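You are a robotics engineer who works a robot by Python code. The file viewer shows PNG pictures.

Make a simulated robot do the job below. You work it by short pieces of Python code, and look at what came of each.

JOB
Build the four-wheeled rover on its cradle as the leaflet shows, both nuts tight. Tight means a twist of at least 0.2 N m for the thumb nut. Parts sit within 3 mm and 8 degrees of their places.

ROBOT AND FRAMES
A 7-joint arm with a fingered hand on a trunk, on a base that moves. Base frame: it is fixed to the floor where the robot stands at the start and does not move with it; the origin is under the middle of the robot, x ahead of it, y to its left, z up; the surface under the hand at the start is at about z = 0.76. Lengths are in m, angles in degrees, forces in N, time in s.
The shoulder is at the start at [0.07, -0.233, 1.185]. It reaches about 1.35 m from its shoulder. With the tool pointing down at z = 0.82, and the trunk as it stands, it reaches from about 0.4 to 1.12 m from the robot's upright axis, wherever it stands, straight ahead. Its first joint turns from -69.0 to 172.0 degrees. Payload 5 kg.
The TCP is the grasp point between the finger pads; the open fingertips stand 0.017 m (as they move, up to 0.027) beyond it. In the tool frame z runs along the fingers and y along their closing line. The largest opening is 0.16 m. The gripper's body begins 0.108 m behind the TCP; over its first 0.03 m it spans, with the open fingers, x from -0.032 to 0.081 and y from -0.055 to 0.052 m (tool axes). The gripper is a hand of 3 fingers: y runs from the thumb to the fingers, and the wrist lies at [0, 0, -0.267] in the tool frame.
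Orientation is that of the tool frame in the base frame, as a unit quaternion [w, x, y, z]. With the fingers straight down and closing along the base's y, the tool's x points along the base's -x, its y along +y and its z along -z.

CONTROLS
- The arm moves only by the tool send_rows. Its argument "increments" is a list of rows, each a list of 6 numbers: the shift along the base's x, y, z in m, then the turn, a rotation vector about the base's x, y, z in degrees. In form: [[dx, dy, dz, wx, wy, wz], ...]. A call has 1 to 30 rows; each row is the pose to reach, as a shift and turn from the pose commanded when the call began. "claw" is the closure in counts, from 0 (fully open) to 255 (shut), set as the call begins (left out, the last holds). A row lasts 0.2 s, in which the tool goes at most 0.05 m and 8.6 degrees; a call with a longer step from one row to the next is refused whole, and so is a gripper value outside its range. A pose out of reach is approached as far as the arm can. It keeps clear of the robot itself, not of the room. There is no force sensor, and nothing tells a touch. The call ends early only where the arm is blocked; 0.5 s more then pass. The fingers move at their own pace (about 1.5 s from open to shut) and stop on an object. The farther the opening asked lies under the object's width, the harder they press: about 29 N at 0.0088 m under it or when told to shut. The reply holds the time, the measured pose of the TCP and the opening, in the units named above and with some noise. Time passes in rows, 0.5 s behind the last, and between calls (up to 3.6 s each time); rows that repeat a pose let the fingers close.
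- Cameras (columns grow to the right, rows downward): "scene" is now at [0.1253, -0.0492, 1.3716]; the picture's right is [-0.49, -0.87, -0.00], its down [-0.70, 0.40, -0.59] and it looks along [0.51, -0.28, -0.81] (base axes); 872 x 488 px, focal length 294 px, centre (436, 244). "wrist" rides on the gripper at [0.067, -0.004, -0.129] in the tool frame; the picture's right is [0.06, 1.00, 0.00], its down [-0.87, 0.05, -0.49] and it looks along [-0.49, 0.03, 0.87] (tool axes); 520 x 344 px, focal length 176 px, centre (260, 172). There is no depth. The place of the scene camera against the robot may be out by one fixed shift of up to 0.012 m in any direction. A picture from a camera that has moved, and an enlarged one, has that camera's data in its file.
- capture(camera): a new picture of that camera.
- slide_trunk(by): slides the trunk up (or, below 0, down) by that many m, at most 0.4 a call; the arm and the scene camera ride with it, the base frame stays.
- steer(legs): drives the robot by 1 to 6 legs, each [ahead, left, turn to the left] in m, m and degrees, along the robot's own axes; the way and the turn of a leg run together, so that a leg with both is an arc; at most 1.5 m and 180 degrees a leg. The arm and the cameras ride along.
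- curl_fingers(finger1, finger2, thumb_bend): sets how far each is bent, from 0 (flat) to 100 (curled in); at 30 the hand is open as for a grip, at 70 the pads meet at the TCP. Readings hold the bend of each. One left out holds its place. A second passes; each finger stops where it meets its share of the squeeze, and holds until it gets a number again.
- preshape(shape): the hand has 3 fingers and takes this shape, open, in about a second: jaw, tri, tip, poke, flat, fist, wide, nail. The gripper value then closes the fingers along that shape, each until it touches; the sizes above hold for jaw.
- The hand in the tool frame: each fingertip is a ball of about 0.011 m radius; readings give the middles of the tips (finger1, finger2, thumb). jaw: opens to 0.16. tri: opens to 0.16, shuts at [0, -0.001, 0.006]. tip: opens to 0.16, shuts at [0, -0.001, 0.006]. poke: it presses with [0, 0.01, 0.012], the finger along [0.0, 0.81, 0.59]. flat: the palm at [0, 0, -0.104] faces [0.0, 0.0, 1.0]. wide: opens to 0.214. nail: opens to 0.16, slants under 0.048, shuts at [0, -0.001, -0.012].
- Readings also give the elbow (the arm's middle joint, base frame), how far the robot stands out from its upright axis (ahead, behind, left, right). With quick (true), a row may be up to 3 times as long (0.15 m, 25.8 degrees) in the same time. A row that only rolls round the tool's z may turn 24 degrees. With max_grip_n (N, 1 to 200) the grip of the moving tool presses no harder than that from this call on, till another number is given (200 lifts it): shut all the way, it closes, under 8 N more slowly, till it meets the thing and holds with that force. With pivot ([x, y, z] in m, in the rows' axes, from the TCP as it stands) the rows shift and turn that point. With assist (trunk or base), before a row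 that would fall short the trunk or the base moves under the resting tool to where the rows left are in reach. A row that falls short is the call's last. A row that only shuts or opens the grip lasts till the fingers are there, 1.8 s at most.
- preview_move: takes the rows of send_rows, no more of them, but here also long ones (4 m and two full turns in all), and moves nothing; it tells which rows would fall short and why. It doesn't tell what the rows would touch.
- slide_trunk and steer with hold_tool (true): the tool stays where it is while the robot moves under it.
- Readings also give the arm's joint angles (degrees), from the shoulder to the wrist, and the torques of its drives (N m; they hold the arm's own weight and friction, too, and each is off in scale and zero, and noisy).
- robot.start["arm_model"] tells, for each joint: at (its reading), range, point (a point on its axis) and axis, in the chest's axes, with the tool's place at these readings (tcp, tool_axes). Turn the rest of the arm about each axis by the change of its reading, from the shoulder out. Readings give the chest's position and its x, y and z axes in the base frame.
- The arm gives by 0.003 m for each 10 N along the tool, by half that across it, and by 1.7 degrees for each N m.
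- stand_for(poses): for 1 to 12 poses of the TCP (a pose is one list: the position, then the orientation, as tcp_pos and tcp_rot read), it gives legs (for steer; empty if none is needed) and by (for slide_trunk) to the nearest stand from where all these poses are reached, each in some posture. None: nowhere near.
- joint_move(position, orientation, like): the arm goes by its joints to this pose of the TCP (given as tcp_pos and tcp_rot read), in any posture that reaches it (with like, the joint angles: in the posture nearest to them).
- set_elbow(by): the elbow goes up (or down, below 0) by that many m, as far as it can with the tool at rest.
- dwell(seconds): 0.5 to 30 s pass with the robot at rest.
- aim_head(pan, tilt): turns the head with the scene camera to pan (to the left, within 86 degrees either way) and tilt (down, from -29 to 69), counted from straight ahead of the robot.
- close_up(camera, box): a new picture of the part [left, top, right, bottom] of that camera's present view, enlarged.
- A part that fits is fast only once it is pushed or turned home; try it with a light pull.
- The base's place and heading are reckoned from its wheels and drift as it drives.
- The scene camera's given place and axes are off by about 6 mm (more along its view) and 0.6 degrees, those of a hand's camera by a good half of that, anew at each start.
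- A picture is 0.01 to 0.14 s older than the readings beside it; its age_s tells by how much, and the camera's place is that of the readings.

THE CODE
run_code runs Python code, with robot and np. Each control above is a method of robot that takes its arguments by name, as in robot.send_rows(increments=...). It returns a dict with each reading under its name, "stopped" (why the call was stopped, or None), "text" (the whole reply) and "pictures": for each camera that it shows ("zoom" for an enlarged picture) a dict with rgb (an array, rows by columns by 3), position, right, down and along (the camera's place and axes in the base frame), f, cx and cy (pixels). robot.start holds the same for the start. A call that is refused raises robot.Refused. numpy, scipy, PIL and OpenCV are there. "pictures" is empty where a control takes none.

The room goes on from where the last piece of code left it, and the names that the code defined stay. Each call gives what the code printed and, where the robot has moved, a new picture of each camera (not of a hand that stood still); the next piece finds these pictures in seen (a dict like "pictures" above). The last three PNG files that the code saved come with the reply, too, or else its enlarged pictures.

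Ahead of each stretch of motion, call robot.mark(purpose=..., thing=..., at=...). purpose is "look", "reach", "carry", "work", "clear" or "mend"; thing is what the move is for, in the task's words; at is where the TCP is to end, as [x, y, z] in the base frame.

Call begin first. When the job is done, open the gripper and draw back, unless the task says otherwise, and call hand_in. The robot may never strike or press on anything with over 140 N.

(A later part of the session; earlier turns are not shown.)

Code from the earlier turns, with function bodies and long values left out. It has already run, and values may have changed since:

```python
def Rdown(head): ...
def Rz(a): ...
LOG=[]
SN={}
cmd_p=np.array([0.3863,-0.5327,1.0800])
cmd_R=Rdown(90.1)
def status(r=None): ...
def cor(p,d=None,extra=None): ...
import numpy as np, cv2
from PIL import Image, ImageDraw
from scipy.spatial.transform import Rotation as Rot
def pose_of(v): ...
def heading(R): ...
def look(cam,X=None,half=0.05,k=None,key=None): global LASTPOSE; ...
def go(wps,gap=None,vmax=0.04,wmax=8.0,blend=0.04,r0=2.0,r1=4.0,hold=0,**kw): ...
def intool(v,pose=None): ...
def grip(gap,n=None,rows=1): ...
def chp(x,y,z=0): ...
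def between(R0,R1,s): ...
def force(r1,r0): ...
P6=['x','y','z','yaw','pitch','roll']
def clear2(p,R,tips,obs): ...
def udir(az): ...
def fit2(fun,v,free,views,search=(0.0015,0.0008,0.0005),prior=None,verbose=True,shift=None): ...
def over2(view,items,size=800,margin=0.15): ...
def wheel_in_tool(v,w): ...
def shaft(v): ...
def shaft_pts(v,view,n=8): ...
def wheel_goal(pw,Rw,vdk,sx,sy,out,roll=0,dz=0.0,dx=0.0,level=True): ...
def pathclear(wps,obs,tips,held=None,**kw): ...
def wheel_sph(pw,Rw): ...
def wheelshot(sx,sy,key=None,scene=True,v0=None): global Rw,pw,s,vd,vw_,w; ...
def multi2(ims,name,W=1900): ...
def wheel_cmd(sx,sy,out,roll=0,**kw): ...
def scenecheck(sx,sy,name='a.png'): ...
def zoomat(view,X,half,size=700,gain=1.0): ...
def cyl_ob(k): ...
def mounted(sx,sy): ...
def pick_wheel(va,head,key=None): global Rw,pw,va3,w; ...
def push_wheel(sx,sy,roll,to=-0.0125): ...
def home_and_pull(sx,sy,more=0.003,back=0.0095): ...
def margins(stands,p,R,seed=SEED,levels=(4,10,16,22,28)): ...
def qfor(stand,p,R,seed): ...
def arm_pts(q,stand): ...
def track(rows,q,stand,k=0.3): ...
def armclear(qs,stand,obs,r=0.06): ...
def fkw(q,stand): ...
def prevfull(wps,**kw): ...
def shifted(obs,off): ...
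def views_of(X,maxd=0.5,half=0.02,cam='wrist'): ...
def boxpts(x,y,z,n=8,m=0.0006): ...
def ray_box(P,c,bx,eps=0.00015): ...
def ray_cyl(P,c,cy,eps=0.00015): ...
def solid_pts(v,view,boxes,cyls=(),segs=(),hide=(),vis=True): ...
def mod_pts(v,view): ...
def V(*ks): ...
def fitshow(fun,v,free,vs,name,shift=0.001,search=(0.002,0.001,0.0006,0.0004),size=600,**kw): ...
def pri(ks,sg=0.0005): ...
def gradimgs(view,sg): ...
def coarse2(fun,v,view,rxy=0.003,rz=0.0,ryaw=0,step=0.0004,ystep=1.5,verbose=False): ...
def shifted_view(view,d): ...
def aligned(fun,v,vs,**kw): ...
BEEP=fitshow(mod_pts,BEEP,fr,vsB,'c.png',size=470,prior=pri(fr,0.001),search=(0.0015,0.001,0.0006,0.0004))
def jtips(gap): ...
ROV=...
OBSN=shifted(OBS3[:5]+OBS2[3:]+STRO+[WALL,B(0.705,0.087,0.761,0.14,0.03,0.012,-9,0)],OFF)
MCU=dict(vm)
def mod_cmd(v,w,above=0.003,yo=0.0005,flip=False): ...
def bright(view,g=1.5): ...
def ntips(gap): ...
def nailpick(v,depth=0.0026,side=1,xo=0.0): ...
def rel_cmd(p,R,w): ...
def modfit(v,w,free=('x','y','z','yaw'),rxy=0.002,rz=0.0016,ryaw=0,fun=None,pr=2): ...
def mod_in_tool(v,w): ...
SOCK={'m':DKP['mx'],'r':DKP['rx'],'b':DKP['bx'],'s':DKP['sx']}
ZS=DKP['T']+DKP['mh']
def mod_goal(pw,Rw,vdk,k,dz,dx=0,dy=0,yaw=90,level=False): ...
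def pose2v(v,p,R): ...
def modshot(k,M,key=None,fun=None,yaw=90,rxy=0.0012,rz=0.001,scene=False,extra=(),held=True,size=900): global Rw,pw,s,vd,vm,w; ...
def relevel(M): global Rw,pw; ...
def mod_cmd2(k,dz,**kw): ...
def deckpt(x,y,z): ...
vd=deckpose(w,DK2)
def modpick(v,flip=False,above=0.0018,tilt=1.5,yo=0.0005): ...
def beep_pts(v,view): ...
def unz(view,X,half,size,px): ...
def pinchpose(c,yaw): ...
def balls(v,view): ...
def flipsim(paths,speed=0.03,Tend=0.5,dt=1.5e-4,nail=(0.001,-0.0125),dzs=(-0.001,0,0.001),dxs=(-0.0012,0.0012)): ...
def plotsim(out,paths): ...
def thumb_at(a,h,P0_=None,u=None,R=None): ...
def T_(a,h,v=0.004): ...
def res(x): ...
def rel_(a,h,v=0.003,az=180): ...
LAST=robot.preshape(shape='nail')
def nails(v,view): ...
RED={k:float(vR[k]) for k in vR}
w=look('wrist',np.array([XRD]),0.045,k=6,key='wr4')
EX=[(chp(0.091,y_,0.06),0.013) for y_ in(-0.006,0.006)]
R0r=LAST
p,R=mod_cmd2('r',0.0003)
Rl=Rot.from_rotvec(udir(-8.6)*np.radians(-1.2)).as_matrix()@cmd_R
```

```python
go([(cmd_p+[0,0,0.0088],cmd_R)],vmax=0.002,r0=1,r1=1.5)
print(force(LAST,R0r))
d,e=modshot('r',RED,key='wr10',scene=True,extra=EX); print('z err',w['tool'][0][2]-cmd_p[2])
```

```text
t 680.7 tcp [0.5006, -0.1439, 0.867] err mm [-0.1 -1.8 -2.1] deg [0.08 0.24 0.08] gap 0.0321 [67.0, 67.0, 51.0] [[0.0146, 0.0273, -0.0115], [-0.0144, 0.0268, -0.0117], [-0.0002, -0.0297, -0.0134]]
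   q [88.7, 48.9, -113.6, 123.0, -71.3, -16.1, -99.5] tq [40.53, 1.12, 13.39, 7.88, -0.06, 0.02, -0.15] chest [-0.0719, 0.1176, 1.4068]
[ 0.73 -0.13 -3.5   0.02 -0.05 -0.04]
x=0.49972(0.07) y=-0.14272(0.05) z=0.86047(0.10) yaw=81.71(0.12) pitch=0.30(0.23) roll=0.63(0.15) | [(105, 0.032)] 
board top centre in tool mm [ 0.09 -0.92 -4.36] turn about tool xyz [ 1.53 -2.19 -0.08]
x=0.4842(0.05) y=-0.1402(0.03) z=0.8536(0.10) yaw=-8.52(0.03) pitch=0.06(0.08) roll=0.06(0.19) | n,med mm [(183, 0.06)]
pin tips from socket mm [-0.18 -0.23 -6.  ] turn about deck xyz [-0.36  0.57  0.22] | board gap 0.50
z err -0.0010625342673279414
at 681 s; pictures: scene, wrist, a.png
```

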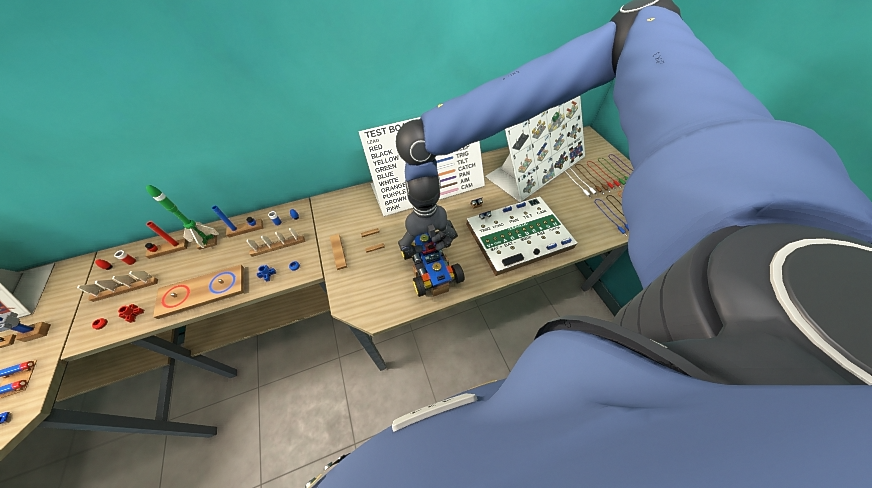

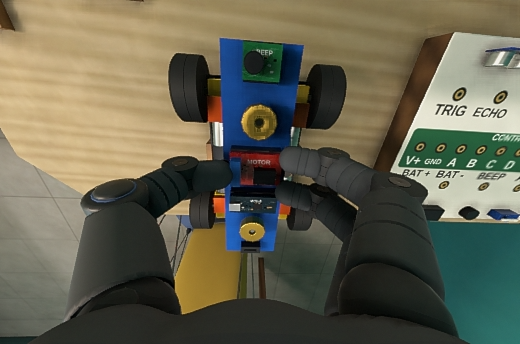

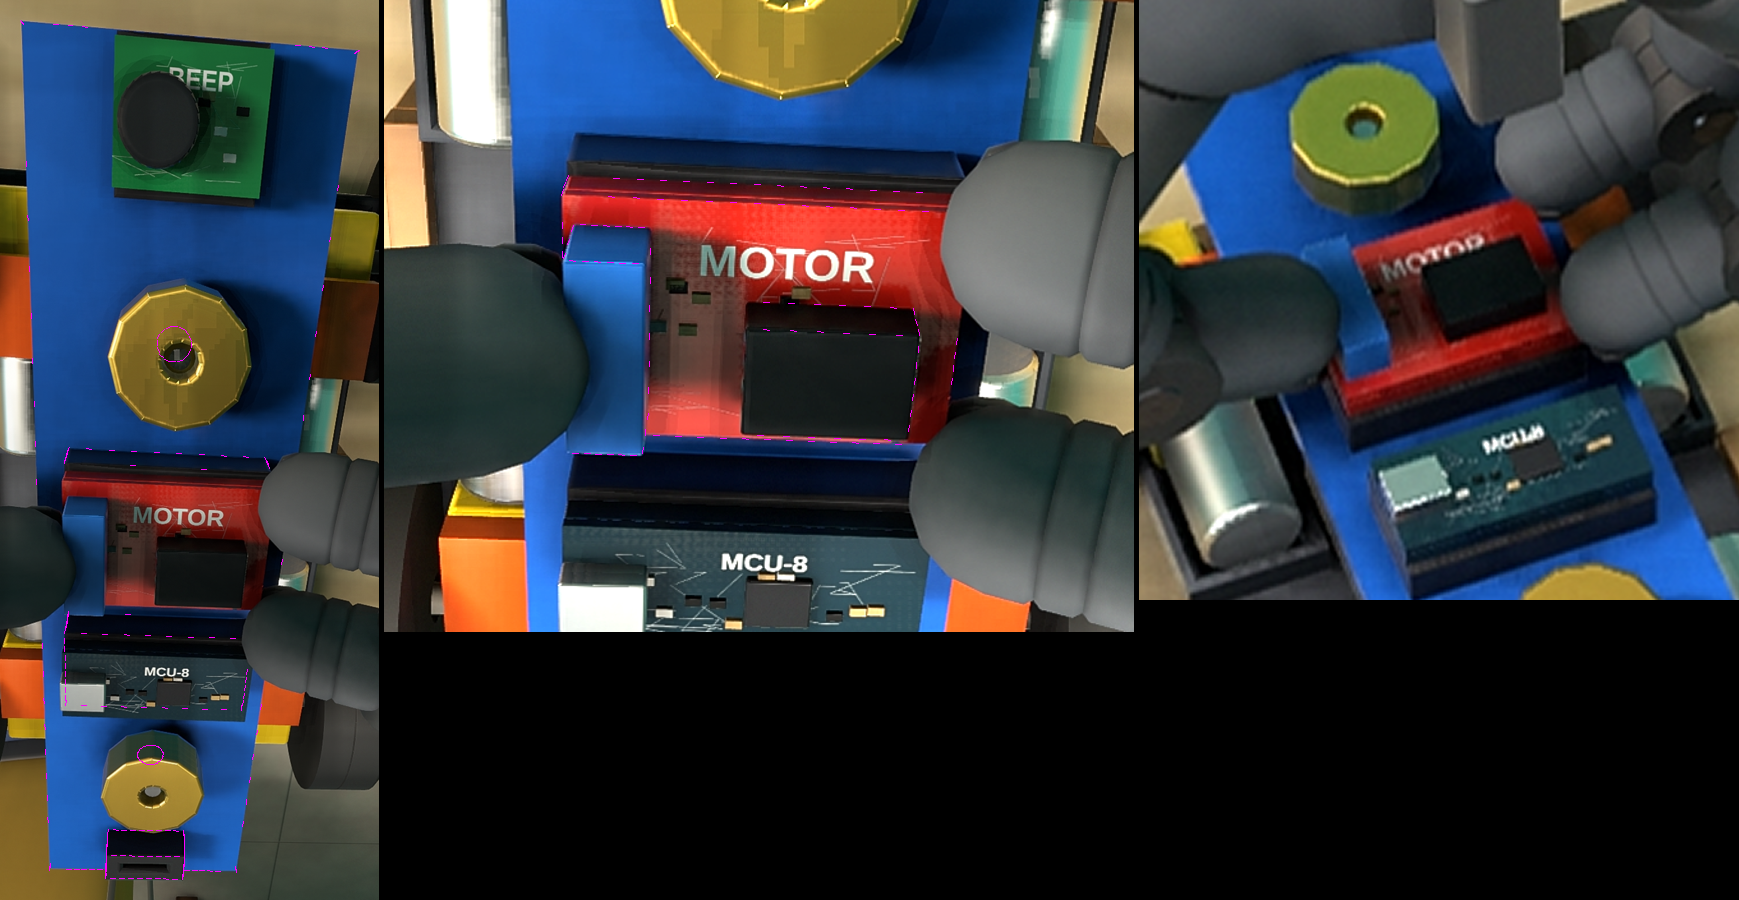

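```python
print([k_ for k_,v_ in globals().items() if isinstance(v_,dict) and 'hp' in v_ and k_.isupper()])
c_,Rd=pose_of(vd)
for k_,M,fun in (('b',BEEP,beep_pts),('m',MCU,mod_pts)):
    v=modfit(pose2v(M,c_+Rd@[SOCK[k_],0,ZS-M['hp']],Rd@Rz(90)),w,P6,rxy=0.001,rz=0.001,fun=fun); p_,R_=pose_of(v); print(k_,((Rd.T@(p_-c_)-[SOCK[k_],0,ZS-M['hp']])*1000).round(2))
XS=np.array([0.652,-0.43,0.78]); print(OBSN[5])
s=look('scene',np.array([XS]),0.06,k=6,key='sS1'); w2=look('wrist',np.array([XS]),0.06,k=6,key='wS0')
a=[zoomat(s,XS,0.05,640,1.3)]
for k_ in ('w19','w39'):
    try: a.append(zoomat(cor(SN[k_]),XS-np.array([-0.0007,0.0103,0]),0.05,640,1.5))
    except Exception as ex: print(ex)
multi2(a,'a.png')
```

```text
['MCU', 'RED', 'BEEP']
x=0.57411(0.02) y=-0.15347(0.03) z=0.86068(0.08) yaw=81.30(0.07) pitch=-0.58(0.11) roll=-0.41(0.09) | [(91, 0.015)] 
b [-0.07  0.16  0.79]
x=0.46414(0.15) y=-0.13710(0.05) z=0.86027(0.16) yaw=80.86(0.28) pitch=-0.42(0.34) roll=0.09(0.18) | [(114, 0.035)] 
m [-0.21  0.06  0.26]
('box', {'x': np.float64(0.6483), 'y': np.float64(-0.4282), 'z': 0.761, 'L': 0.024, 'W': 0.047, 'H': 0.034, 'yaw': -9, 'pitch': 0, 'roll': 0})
at 681 s; pictures: a.png
```

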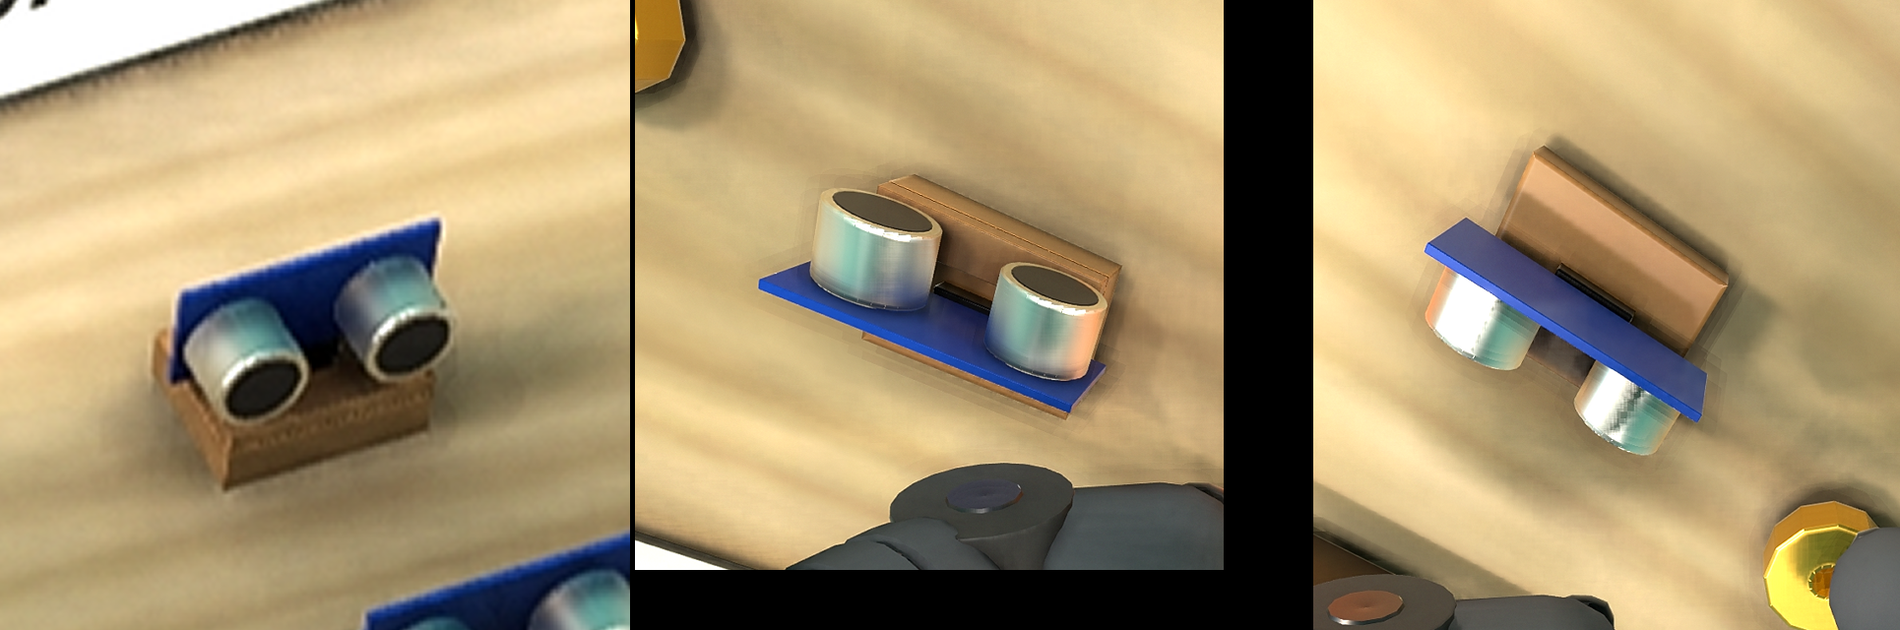

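```python
def sens_pts(v,view):
    t,W,H=v['t'],v['W'],v['H']
    bx=[((-t/2,t/2),(-W/2,W/2),(0,H),16)]
    cy=[(np.array([0,sy*v['ty'],v['tz']]),0,v['tr'],(t/2,t/2+v['tl'])) for sy in(-1,1)]
    return solid_pts(v,view,bx,cy,[])
OFFv=np.array([-0.0007,0.0103,0]); va,vb_=cor(SN['w19']),cor(SN['w39']); XO=XS-OFFv
# PCB top corners marked in the three enlarged pictures
A=[unz(va,XO,0.05,640,np.array(p)*640/630) for p in ((760-635,285),(1071-635,408))]; Bc=[unz(vb_,XO,0.05,640,np.array(p)*640/630) for p in ((1426-1270,248),(1699-1270,419))]
def ray(view,uv):
    d=view['along']+view['right']*(uv[0]-view['cx'])/view['f']+view['down']*(uv[1]-view['cy'])/view['f']; return np.array(view['position']),d/np.linalg.norm(d)
def tri2(rs):
    M=sum(np.eye(3)-np.outer(d,d) for o,d in rs); b=sum((np.eye(3)-np.outer(d,d))@o for o,d in rs); X=np.linalg.solve(M,b); return X,[round(1000*float(np.linalg.norm((np.eye(3)-np.outer(d,d))@(X-o))),2) for o,d in rs]
for i,j in ((0,1),(1,0),(0,0),(1,1)): print(i,j,tri2([ray(va,A[i]),ray(vb_,Bc[j])]))
print(va['position'],vb_['position'])
sL=look('scene',np.array([[0.72,-0.62,0.85]]),0.16,k=6)
multi2([Image.fromarray(sL['rgb'])],'a.png')
```

```text
0 1 (array([ 0.65  , -0.4614,  0.7939]), [0.71, 0.71])
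1 0 (array([ 0.6565, -0.4175,  0.7935]), [0.84, 0.84])
0 0 (array([ 0.6515, -0.4343,  0.8193]), [15.99, 15.99])
1 1 (array([ 0.6547, -0.4397,  0.7935]), [22.63, 22.63])
[ 0.5993 -0.3857  0.9189] [ 0.6964 -0.4489  0.9254]
at 681 s; pictures: a.png
```

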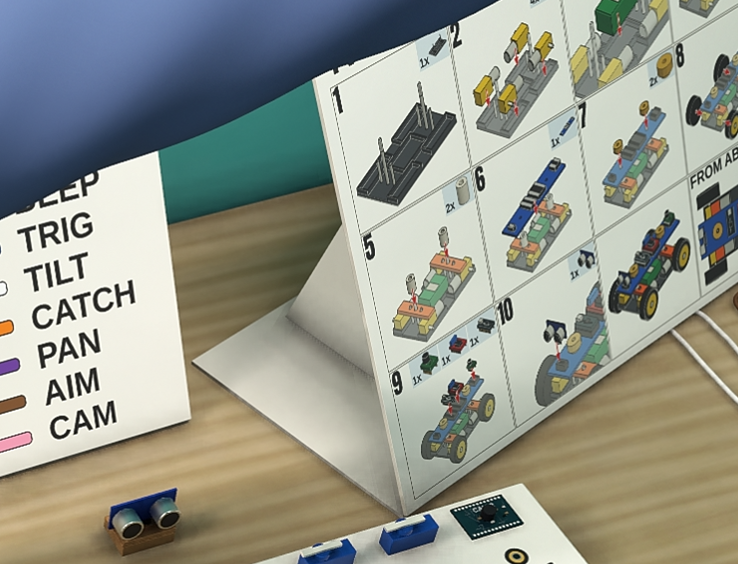

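```python
SN0=dict(x=0.6533,y=-0.4395,z=0.7737,yaw=171.5,pitch=0,roll=0,t=0.0016,W=0.045,H=0.020,ty=0.013,tz=0.010,tr=0.008,tl=0.012)
va0=dict(va,sph=[(np.zeros(3),0.001)]); vb0=dict(vb_,sph=[(np.zeros(3),0.001)])
v=fit2(sens_pts,SN0,['x','y','z','yaw'],[va0,vb0],search=(0.0015,0.001,0.0006),shift=[0.001,0.001]) if False else SN0
outs=[]
for vw in (va0,vb0):
    u=coarse2(sens_pts,SN0,vw,rxy=0.002,rz=0.0015,ryaw=3,step=0.0004)
    u=fit2(sens_pts,u,['x','y','z','yaw','H','t','tz','tr','tl','ty'],[vw],search=(0.0008,0.0005,0.0003)); outs.append(u)
multi2([over2(va0,[(sens_pts,outs[0])],900,0.3),over2(vb0,[(sens_pts,outs[1])],900,0.3)],'a.png')
```

```text
x=0.65387(0.03) y=-0.43909(0.03) z=0.77574(0.24) yaw=171.24(0.05) H=0.01734(0.22) t=0.00156(0.03) tz=0.00542(0.21) tr=0.00800(0.01) tl=0.01157(0.03) ty=0.01302(0.02) | [(156, 0.023)] 
x=0.65220(0.02) y=-0.44000(0.01) z=0.77075(0.11) yaw=171.21(0.05) H=0.02107(0.09) t=0.00138(0.03) tz=0.00914(1.63) tr=0.00799(0.09) tl=0.01196(0.65) ty=0.01301(0.15) | [(125, 0.013)]
at 681 s; pictures: a.png
```

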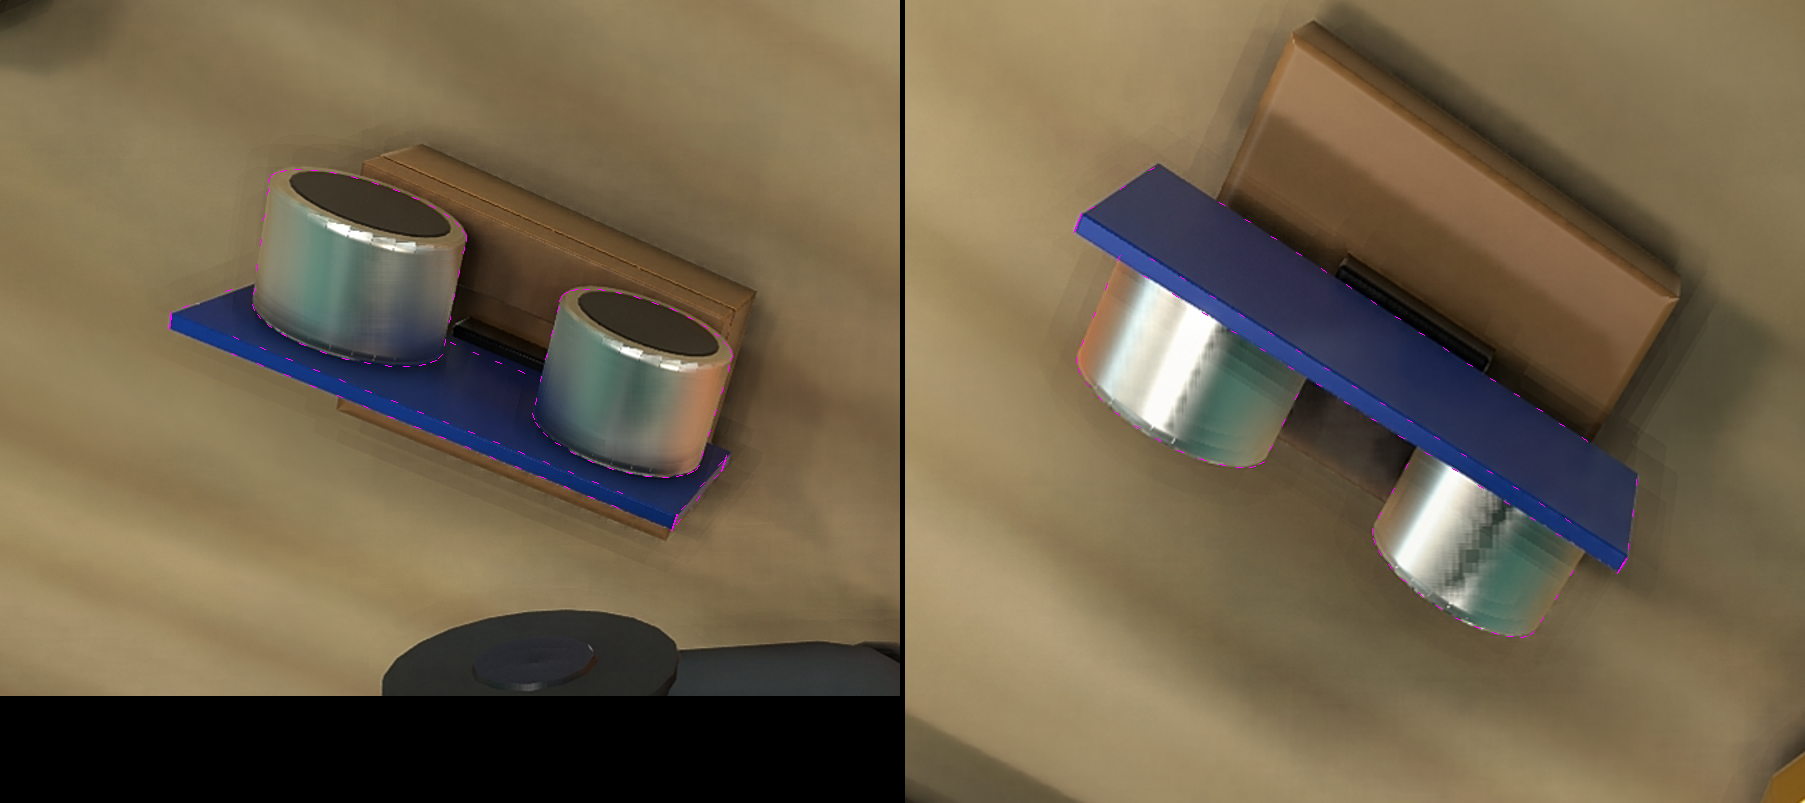

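```python
for vw in (va0,vb0):
    u=coarse2(sens_pts,dict(SN0,z=0.772),vw,rxy=0.002,rz=0.0015,step=0.0004)
    u=fit2(sens_pts,u,['x','y','z','yaw','pitch','roll','tz','H'],[vw],search=(0.0008,0.0005,0.0003),prior=dict(roll=1,pitch=5))
SEN=dict(SN0,x=0.6523,y=-0.4293,z=0.7722,yaw=171.2)
def senspick(v,h=0.014,xo=0.006):
    p,R=pose_of(v); RT=R@np.array([[0,1,0],[1,0,0],[0,0,-1.]]); c=p+R@np.array([xo,0,h]); return c-RT@np.array([0,-0.0007,0.0054]),RT
pS,RS=senspick(SEN); print(pS,heading(RS),clear2(pS,RS,jtips(0.028),OBSN))
vdR=dict(vd); c_,Rd=pose_of(vdR); vS=pose2v(SEN,c_+Rd@[SOCK['s'],0,ZS+0.0025],Rd@Rz(180)); pT,RT=senspick(vS)
NUT=('cyl',dict(zip('xyz',c_+Rd@[-0.054,0,0.0042]),yaw=0,pitch=0,roll=0,r=0.013,H=0.0145))
print(pT,clear2(pT,RT,jtips(0.011),[NUT]+ROV[2:]),clear2(pT,RT,jtips(0.018),[NUT]))
pM=np.array([0.555,-0.26,0.925]); RM=Rdown(200); print(clear2(pM,RM,jtips(0.16),ROV+OBSN))
```

```text
x=0.65466(0.05) y=-0.43979(0.05) z=0.77196(0.18) yaw=170.83(0.06) pitch=1.44(0.11) roll=1.03(0.09) tz=0.00827(0.12) H=0.02037(0.14) | [(165, 0.036)] 
x=0.65284(0.14) y=-0.44011(0.04) z=0.77339(0.50) yaw=171.22(0.06) pitch=1.89(0.52) roll=0.02(0.11) tz=0.00707(0.30) H=0.01838(0.50) | [(124, 0.021)] 
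[ 0.6457 -0.4283  0.7916] 171.2 [17, 16, 36, 203, 212, -1, 59, 32, 350, 353, 266, 490]
[ 0.3909 -0.1262  0.8885] [3, 50, 51, 128, 129] [1]
[107, 76, 104, 201, 103, 152, 113, 137, 190, 134, 202, 203, 258, 143, 224, 228, 296, 343]
at 681 s; pictures: none, as the robot has not moved
```

```python
robot.mark(purpose='clear',thing='MOTOR module',at=[float(x) for x in cmd_p+[0,0,0.03]])
go([(cmd_p+[0,0,-0.0012],cmd_R)],gap=0.045,vmax=0.002,r0=1,r1=1,hold=1,quiet=True)
robot.mark(purpose='reach',thing='ultrasonic sensor',at=[float(x) for x in pS])
pM=np.array([0.60,-0.35,0.905]); RM=Rdown(185)
wps=[(cmd_p+[0,0,0.035],cmd_R,0.015),(np.array([0.52,-0.20,0.92]),between(cmd_R,RM,0.35)),(pM,RM)]
c=pathclear(wps,ROV+OBSN,ntips(0.045),blend=0.012); print(c.min(0),clear2(pM,RM,jtips(0.16),ROV+OBSN))
go(wps,blend=0.012)
LAST=robot.preshape(shape='jaw'); LOG.append(LAST); status()
w=look('wrist',np.array([XS]),0.05,k=6,key='wS1'); s=look('scene',np.array([chp(0,0,0.03)]),0.14,k=6,key='s_mods')
multi2([zoomat(w,XS,0.04,800,1.3),zoomat(s,chp(0,0,0.03),0.12,1000,1.3)],'a.png')
```

```text
[ 38  -1  58  68  40  46 109  86 130 168 216 123 160 100 173 226 258 238] [150, 160, 160, 264, 124, 243, 91, 79, 116, 140, 177, 115, 160, 75, 312, 303, 243, 429]
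t 685.6 tcp [0.6006, -0.3526, 0.9041] err mm [ 0.6 -2.6 -0.9] deg [-0.   -0.   -0.06] gap 0.0468 [63.0, 63.0, 47.0] [[0.0152, 0.0329, -0.0112], [-0.0147, 0.0329, -0.0121], [-0.0002, -0.0354, -0.013]]
   q [91.4, 63.4, -109.1, 105.3, -72.7, -4.3, -53.9] tq [37.22, 0.09, 15.84, 3.92, 0.09, -0.23, -0.08] chest [-0.0722, 0.1175, 1.4028]
t 686.5 tcp [0.6005, -0.3524, 0.904] err mm [ 0.5 -2.4 -1. ] deg [-0.   -0.    0.11] gap 0.1592 [30.0, 30.0, 31.0] [[0.0148, 0.0899, 0.0067], [-0.0156, 0.0906, 0.0064], [0.0001, -0.091, 0.0049]]
   q [91.4, 63.4, -109.1, 105.3, -72.7, -4.3, -53.9] tq [37.83, -0.55, 15.44, 3.72, -0.04, -0.29, -0.17] chest [-0.0722, 0.1174, 1.4028]
at 686 s; pictures: scene, wrist, a.png
```

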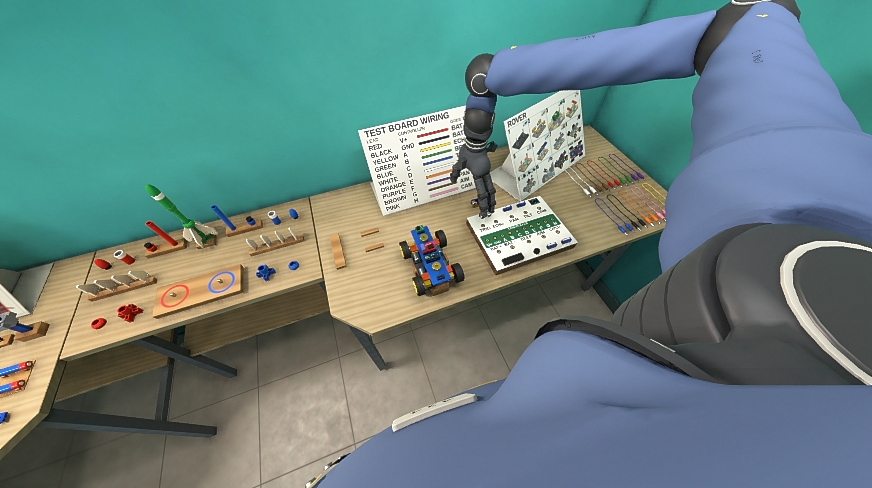

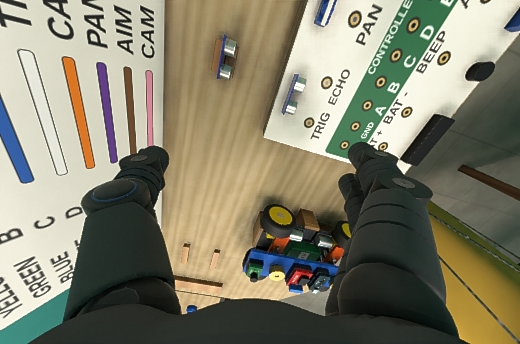

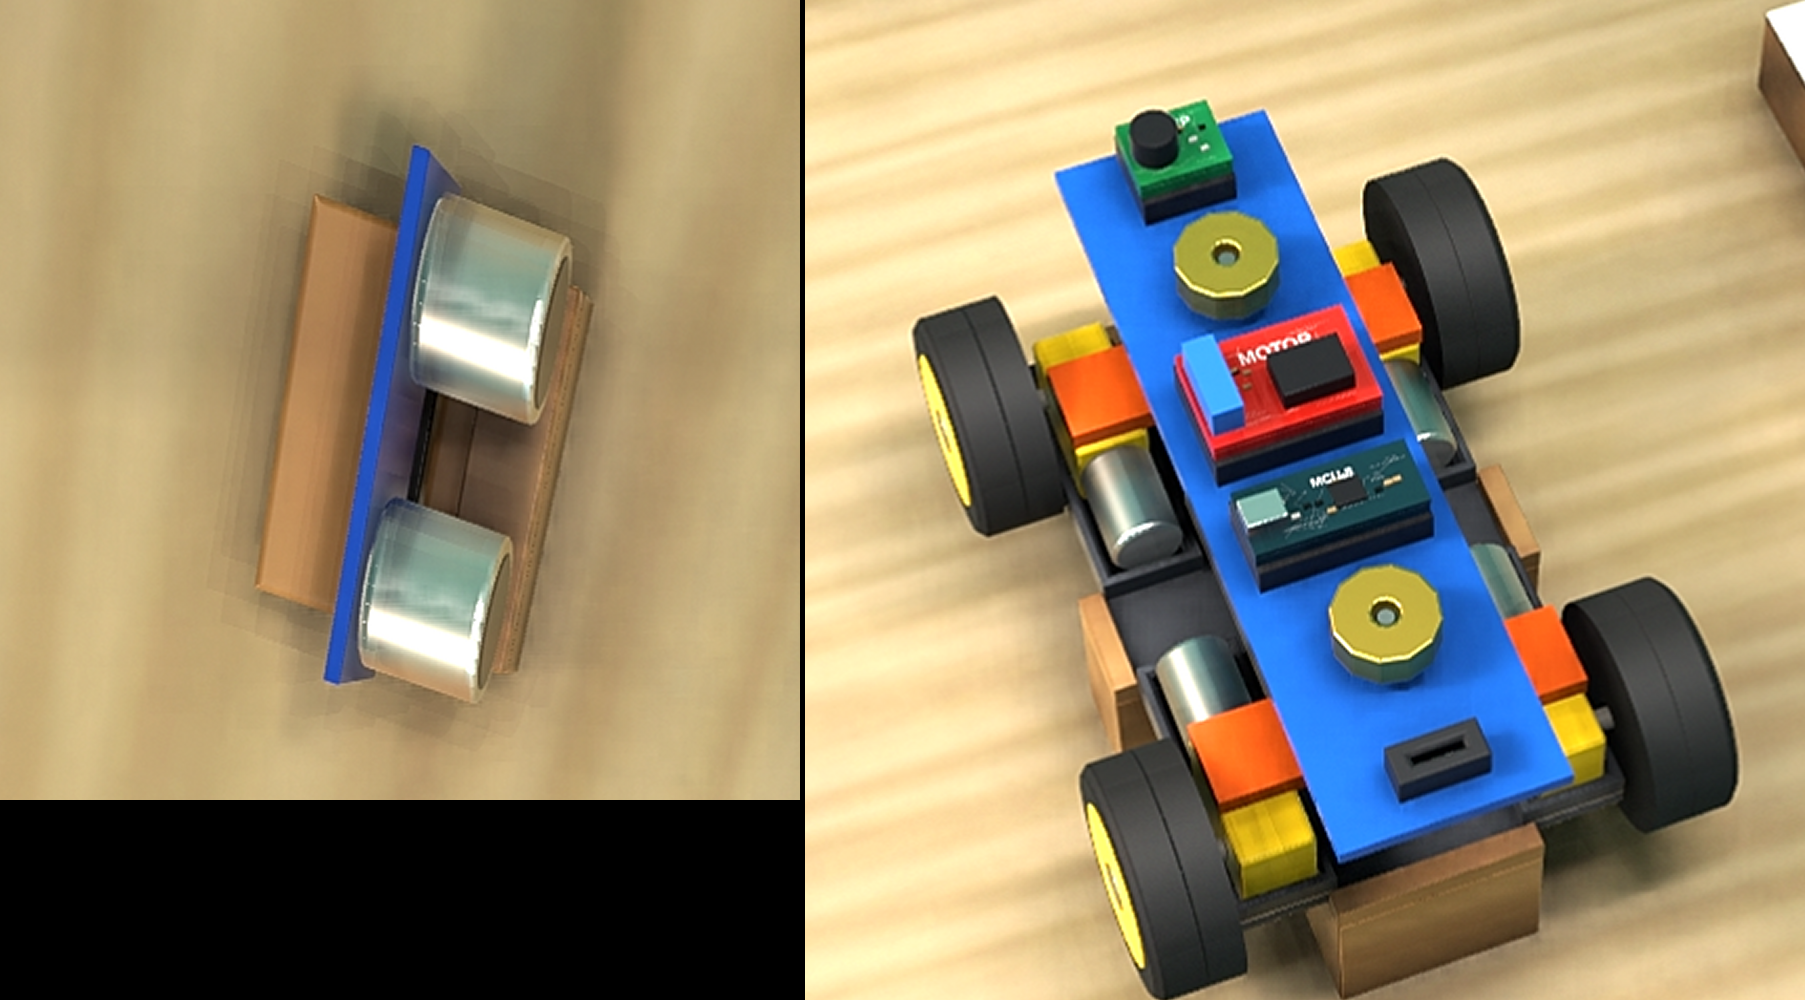

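```python
w0=dict(w,sph=[(np.zeros(3),0.001)])
u=coarse2(sens_pts,dict(SEN,tz=0.0085,pitch=1.5),w0,rxy=0.003,rz=0.002,ryaw=1.5,step=0.0004)
u=fit2(sens_pts,u,P6,[w0],search=(0.0008,0.0005,0.0003),prior=dict(roll=1,pitch=5))
# joint fit: one shape and orientation, a separate position per view
def joint_fun(v,view):
    k=view['jk']; return sens_pts(dict(v,x=v['x'+k],y=v['y'+k],z=v['z'+k]),view)
J=dict(u,xa=0.6545,ya=-0.4398,za=0.772,xb=0.6525,yb=-0.4401,zb=0.7716,xc=u['x'],yc=u['y'],zc=u['z'])
vs=[dict(va0,jk='a'),dict(vb0,jk='b'),dict(w0,jk='c')]
J=fit2(joint_fun,J,['xa','ya','za','xb','yb','zb','xc','yc','zc'],vs,search=(0.001,0.0006))
J=fit2(joint_fun,J,['xa','ya','za','xb','yb','zb','xc','yc','zc','yaw','pitch','roll','H','tz','tl','t','ty','tr'],vs,search=(0.0006,0.0004,0.0003))
multi2([over2(vw,[(joint_fun,J)],620,0.2) for vw in vs],'a.png')
```

```text
x=0.65223(0.05) y=-0.42675(0.04) z=0.77191(0.15) yaw=171.35(0.08) pitch=0.19(0.16) roll=-0.18(0.16) | [(149, 0.028)] 
xa=0.65392(0.03) ya=-0.43901(0.02) za=0.77315(0.05) xb=0.65235(0.02) yb=-0.43997(0.01) zb=0.77169(0.06) xc=0.65223(0.03) yc=-0.42675(0.01) zc=0.77190(0.14) | [(167, 0.08), (125, 0.033), (146, 0.027)] 
xa=0.65420(0.03) ya=-0.43929(0.04) za=0.77309(0.11) xb=0.65246(0.03) yb=-0.44010(0.02) zb=0.77204(0.10) xc=0.65237(0.03) yc=-0.42688(0.02) zc=0.77221(0.17) yaw=171.24(0.03) pitch=0.67(0.06) roll=0.21(0.06) H=0.01976(0.08) tz=0.00779(0.07) tl=0.01201(0.02) t=0.00155(0.02) ty=0.01303(0.01) tr=0.00800(0.01) | [(162, 0.03), (124, 0.025), (147, 0.032)]
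at 686 s; pictures: a.png
```

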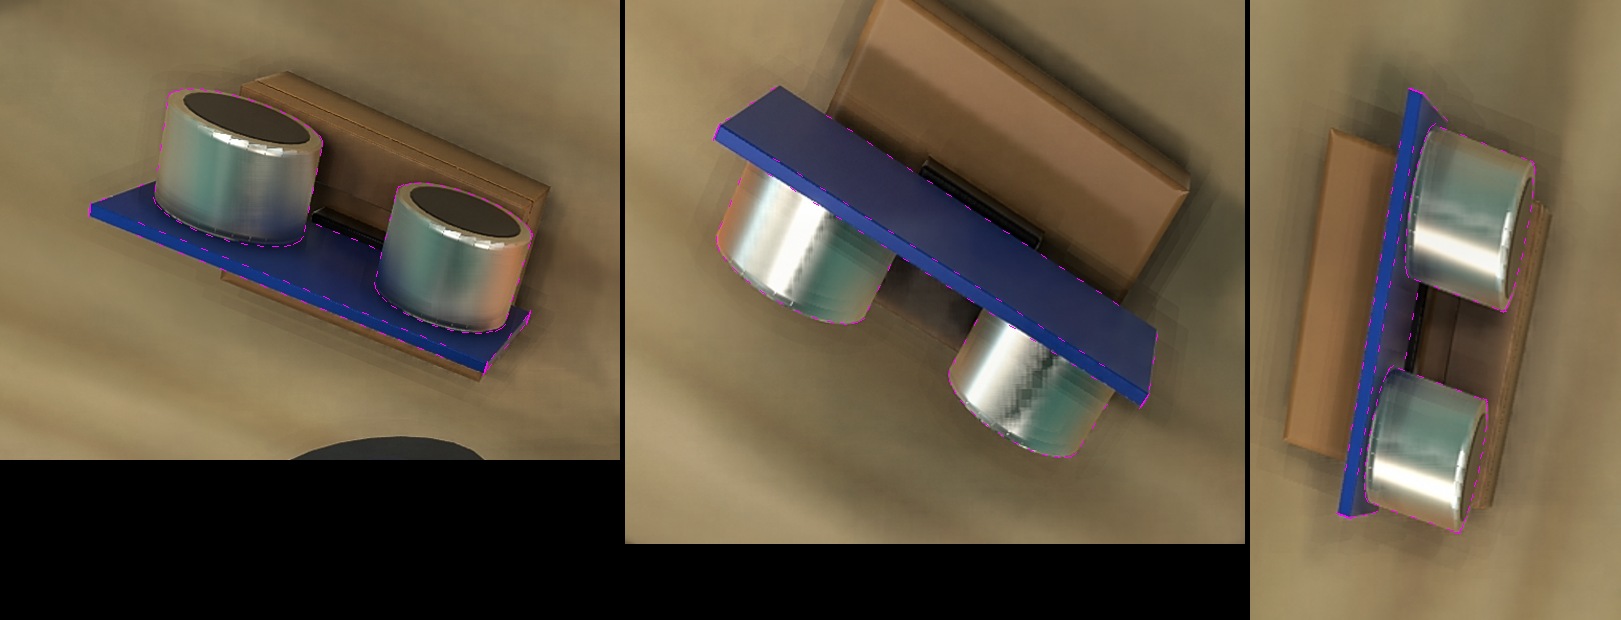

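```python
SEN=dict(SN0,x=J['xc'],y=J['yc'],z=0.772,yaw=J['yaw'],pitch=0.4,roll=0,tz=0.008,H=0.020)
pS,RS=senspick(SEN,h=0.0133); p,R=rel_cmd(pS,RS,w); print(pS,p)
wps=[(np.array([0.632,-0.405,0.885]),between(cmd_R,R,0.7),0.02),(p+[0,0,0.055],R,0.02),(p+[0,0,0.024],R,0.012)]
print(pathclear(wps,OBSN,jtips(0.028),blend=0.01).min(0),pathclear(wps[:1],OBSN,jtips(0.16),blend=0.01).min(0))
go(wps,gap=0.028,max_grip_n=30,blend=0.01)
XS=np.array([SEN['x'],SEN['y'],0.782])
w=look('wrist',np.array([XS]),0.04,k=6,key='wS2')
vS=fit2(sens_pts,coarse2(sens_pts,SEN,w,rxy=0.0025,rz=0.0015,step=0.0004),P6,[w],search=(0.0006,0.0004,0.0003),prior=dict(roll=0.5,pitch=1))
def sens_in_tool(v,w):
    p,R=intool(v,w['tool']); M=np.array([[0,1,0],[1,0,0],[0,0,-1.]]); print('grip point in tool mm',((p+R@np.array([0.006,0,0.0133]))*1000).round(2),'turn',np.degrees(Rot.from_matrix(R@M.T).as_rotvec()).round(2)); return p,R
sens_in_tool(vS,w); multi2([over2(bright(w),[(sens_pts,vS)],900,0.5)],'a.png')
```

```text
[ 0.6456 -0.4258  0.7907] [ 0.648  -0.4262  0.7922]
[ 33  26  46 194 220   8  63  38 317 321 264 450] [ 70  47  70 141 176  92 100  30 315 305 234 431]
t 689.4 tcp [0.6476, -0.4268, 0.8153] err mm [-0.4 -0.6 -0.9] deg [0.06 0.14 0.37] gap 0.0284 [64.0, 64.0, 63.0] [[0.0153, 0.023, 0.0058], [-0.0154, 0.0225, 0.0065], [-0.0001, -0.0257, 0.0043]]
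   q [85.6, 60.9, -111.5, 90.0, -64.4, -2.8, -52.6] tq [40.41, 3.14, 14.43, 2.82, 0.2, -0.28, -0.1] chest [-0.0734, 0.1168, 1.404]
x=0.65437(0.06) y=-0.42850(0.05) z=0.77391(0.10) yaw=171.36(0.06) pitch=0.57(0.20) roll=-0.30(0.08) | [(135, 0.025)] 
grip point in tool mm [ 0.79  0.43 29.94] turn [ 0.29 -0.21  0.08]
at 689 s; pictures: scene, wrist, a.png
```

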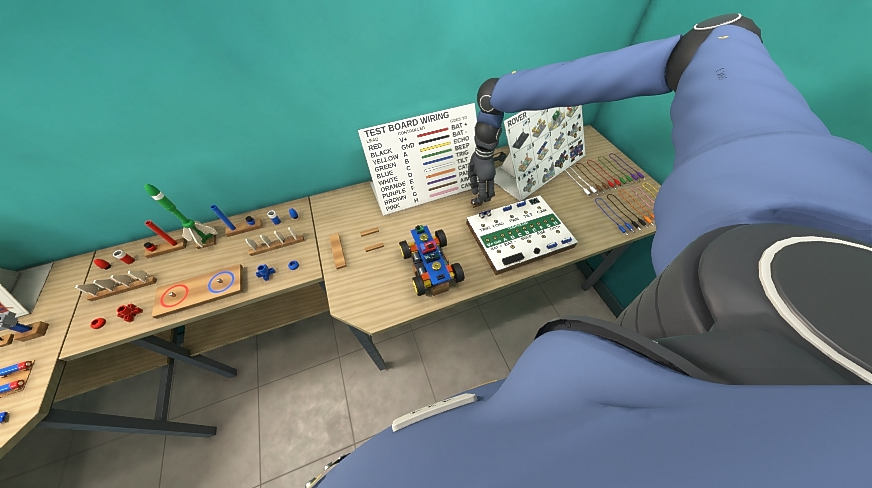

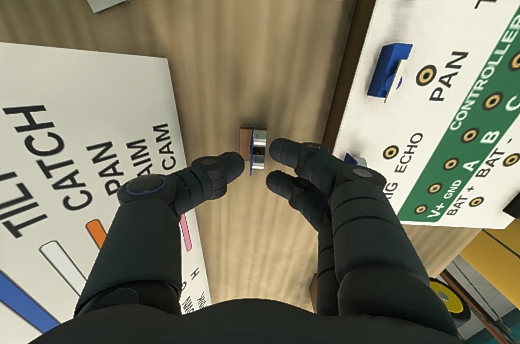

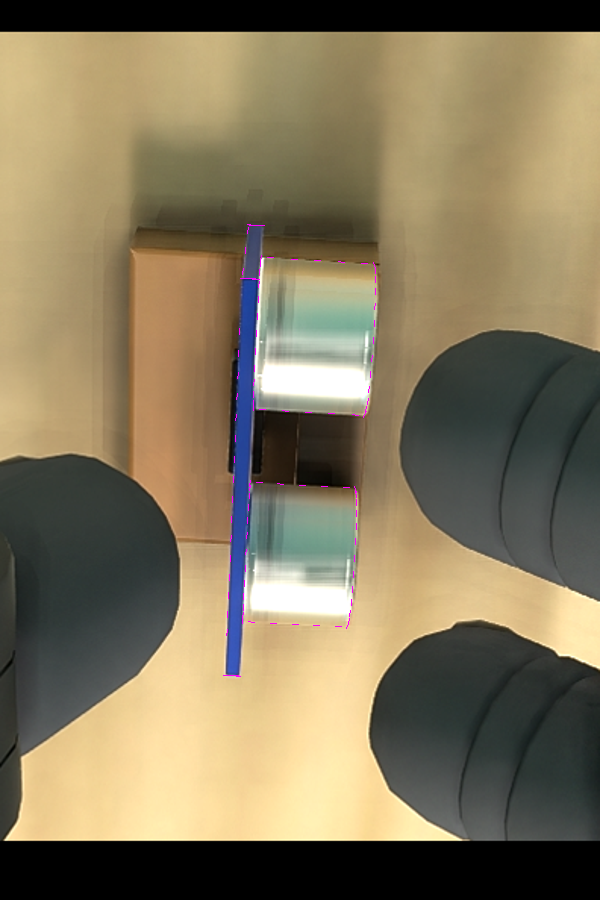

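```python
def senspick(v,h=0.0133,xo=0.006,yo=-0.0013):
    p,R=pose_of(v); RT=R@np.array([[0,1,0],[1,0,0],[0,0,-1.]]); c=p+R@np.array([xo,0,h]); return c-RT@np.array([0,yo,0.0054]),RT
pS,RS=senspick(dict(vS,pitch=0.4,roll=0)); p,R=rel_cmd(pS,RS,w); print((p-cmd_p)*1000)
go([(p+[0,0,0.015],R),(p,R,0.005)],vmax=0.008,blend=0.002,r1=2.5)
w=look('wrist',np.array([XS]),0.04,k=6,key='wS3')
vS=fit2(sens_pts,coarse2(sens_pts,vS,w,rxy=0.002,rz=0.0015,step=0.0004),P6,[w],search=(0.0006,0.0004,0.0003),prior=dict(roll=0.5,pitch=1))
sens_in_tool(vS,w); w0=dict(w,sph=[(np.zeros(3),0.001)])
multi2([over2(bright(w0),[(sens_pts,vS),(balls,dict(tips=[[0.015,0.0228,0.006],[-0.015,0.0228,0.006],[0,-0.0257,0.0048]]))],900,0.2)],'a.png')
```

```text
[ -1.6589  -0.4217 -24.5295]
t 690.9 tcp [0.6454, -0.4286, 0.7898] err mm [-0.9 -2.  -1.9] deg [0.17 0.24 0.36] gap 0.0285 [63.0, 63.0, 63.0] [[0.0146, 0.025, 0.0058], [-0.0151, 0.0245, 0.0065], [-0.0006, -0.0259, 0.0054]]
   q [83.5, 60.3, -111.6, 88.7, -62.5, -3.3, -53.1] tq [40.43, 4.65, 14.52, 3.87, 0.15, -0.37, -0.15] chest [-0.0733, 0.1167, 1.4039]
x=0.65273(0.05) y=-0.42883(0.05) z=0.77207(0.08) yaw=171.32(0.06) pitch=-0.14(0.18) roll=0.03(0.09) | [(137, 0.039)] 
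grip point in tool mm [ 0.04 -1.01  5.37] turn [-0.38  0.01  0.05]
at 691 s; pictures: scene, wrist, a.png
```

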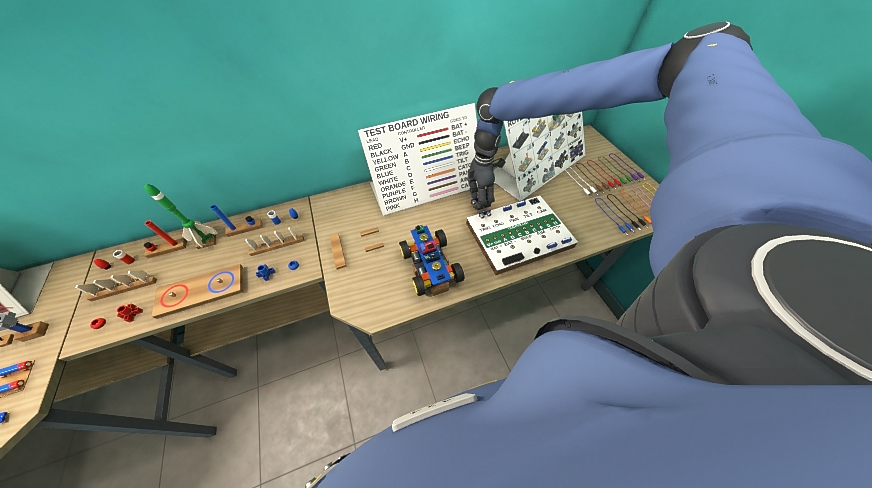

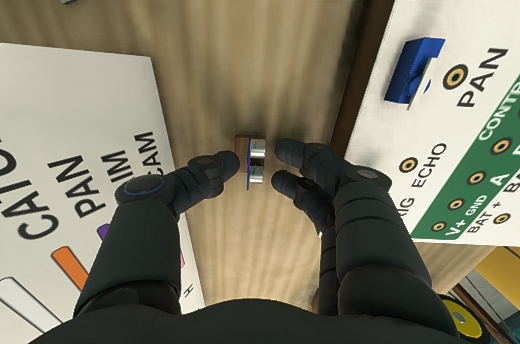

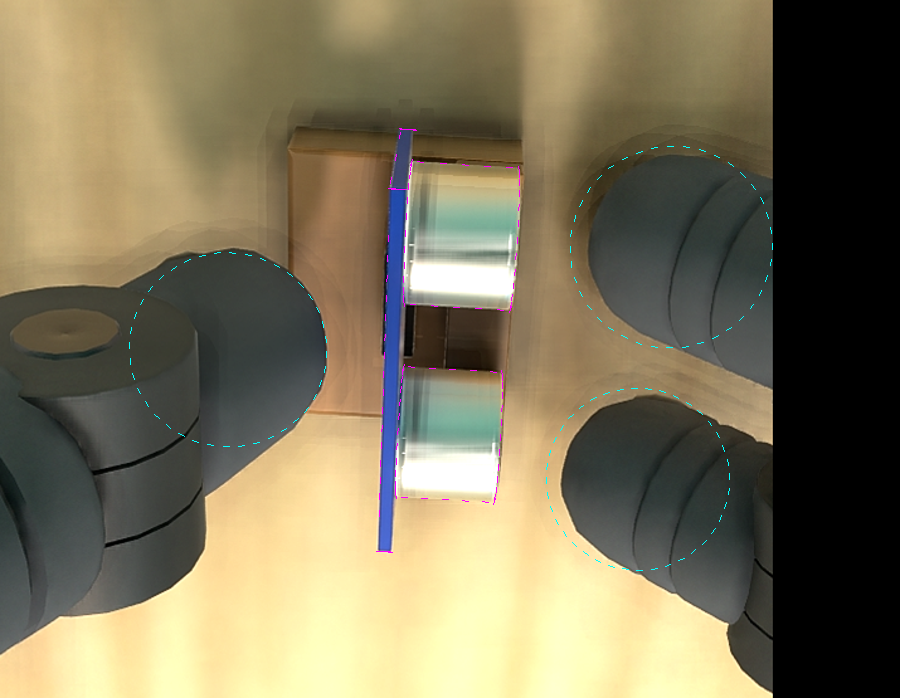

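```python
grip(0.002,9,rows=4); R0s=LAST
w=look('wrist',np.array([XS]),0.04,k=6,key='wS4')
vS=fit2(sens_pts,coarse2(sens_pts,vS,w,rxy=0.0015,rz=0.001,step=0.0003),P6,[w],search=(0.0006,0.0004,0.0003),prior=dict(roll=1,pitch=3))
pw,Rw=sens_in_tool(vS,w); imA=over2(bright(dict(w,sph=[(np.zeros(3),0.001)])),[(sens_pts,vS)],800,0.25)
robot.mark(purpose='carry',thing='ultrasonic sensor',at=[float(x) for x in pT])
go([(cmd_p+[0,0,0.014],cmd_R)],vmax=0.003,r0=1.5,r1=2); print(force(LAST,R0s))
w=look('wrist',np.array([XS+[0,0,0.01]]),0.04,k=6,key='wS5'); tp,tR=w['tool']
vS=fit2(sens_pts,coarse2(sens_pts,pose2v(SEN,tp+tR@pw,tR@Rw),w,rxy=0.0015,rz=0.001,step=0.0003),P6,[w],search=(0.0006,0.0004,0.0003),prior=dict(roll=1,pitch=3))
pw,Rw=sens_in_tool(vS,w); s=look('scene',np.array([XS]),0.06,k=6,key='sS5')
multi2([imA,over2(bright(dict(w,sph=[(np.zeros(3),0.001)])),[(sens_pts,vS)],800,0.25),zoomat(s,XS+[0,0,0.005],0.04,700,1.4)],'a.png')
```

```text
t 692.5 tcp [0.6452, -0.4285, 0.7898] err mm [-1.1 -1.9 -1.9] deg [0.17 0.24 0.45] gap 0.0114 [67.0, 67.0, 68.0] [[0.0149, 0.0165, 0.0056], [-0.0149, 0.016, 0.0057], [0.0004, -0.0151, 0.0037]]
   q [83.5, 60.3, -111.6, 88.8, -62.5, -3.3, -53.1] tq [40.7, 5.3, 14.06, 4.0, 0.11, -0.36, -0.13] chest [-0.0733, 0.1168, 1.4039]
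x=0.65133(0.07) y=-0.42852(0.07) z=0.77357(0.10) yaw=173.25(0.09) pitch=1.45(0.26) roll=0.22(0.16) | [(68, 0.02)] 
grip point in tool mm [0.19 0.66 4.03] turn [ 1.22  0.16 -1.86]
t 694.0 tcp [0.6468, -0.4288, 0.804] err mm [ 0.5 -2.2 -1.7] deg [0.15 0.08 0.2 ] gap 0.0114 [67.0, 67.0, 68.0] [[0.0149, 0.0165, 0.0056], [-0.0149, 0.016, 0.0057], [0.0004, -0.0151, 0.0037]]
   q [84.4, 60.9, -111.1, 89.6, -63.7, -3.2, -52.9] tq [39.28, 3.2, 14.7, 2.96, 0.05, -0.27, -0.18] chest [-0.0734, 0.1168, 1.404]
[-1.    0.14  0.69 -0.04 -0.35 -0.04]
x=0.65139(0.08) y=-0.42734(0.05) z=0.78779(0.08) yaw=173.24(0.10) pitch=1.94(0.28) roll=-0.12(0.13) | [(81, 0.027)] 
grip point in tool mm [0.2  0.68 4.14] turn [ 1.61 -0.12 -1.79]
at 694 s; pictures: scene, wrist, a.png
```

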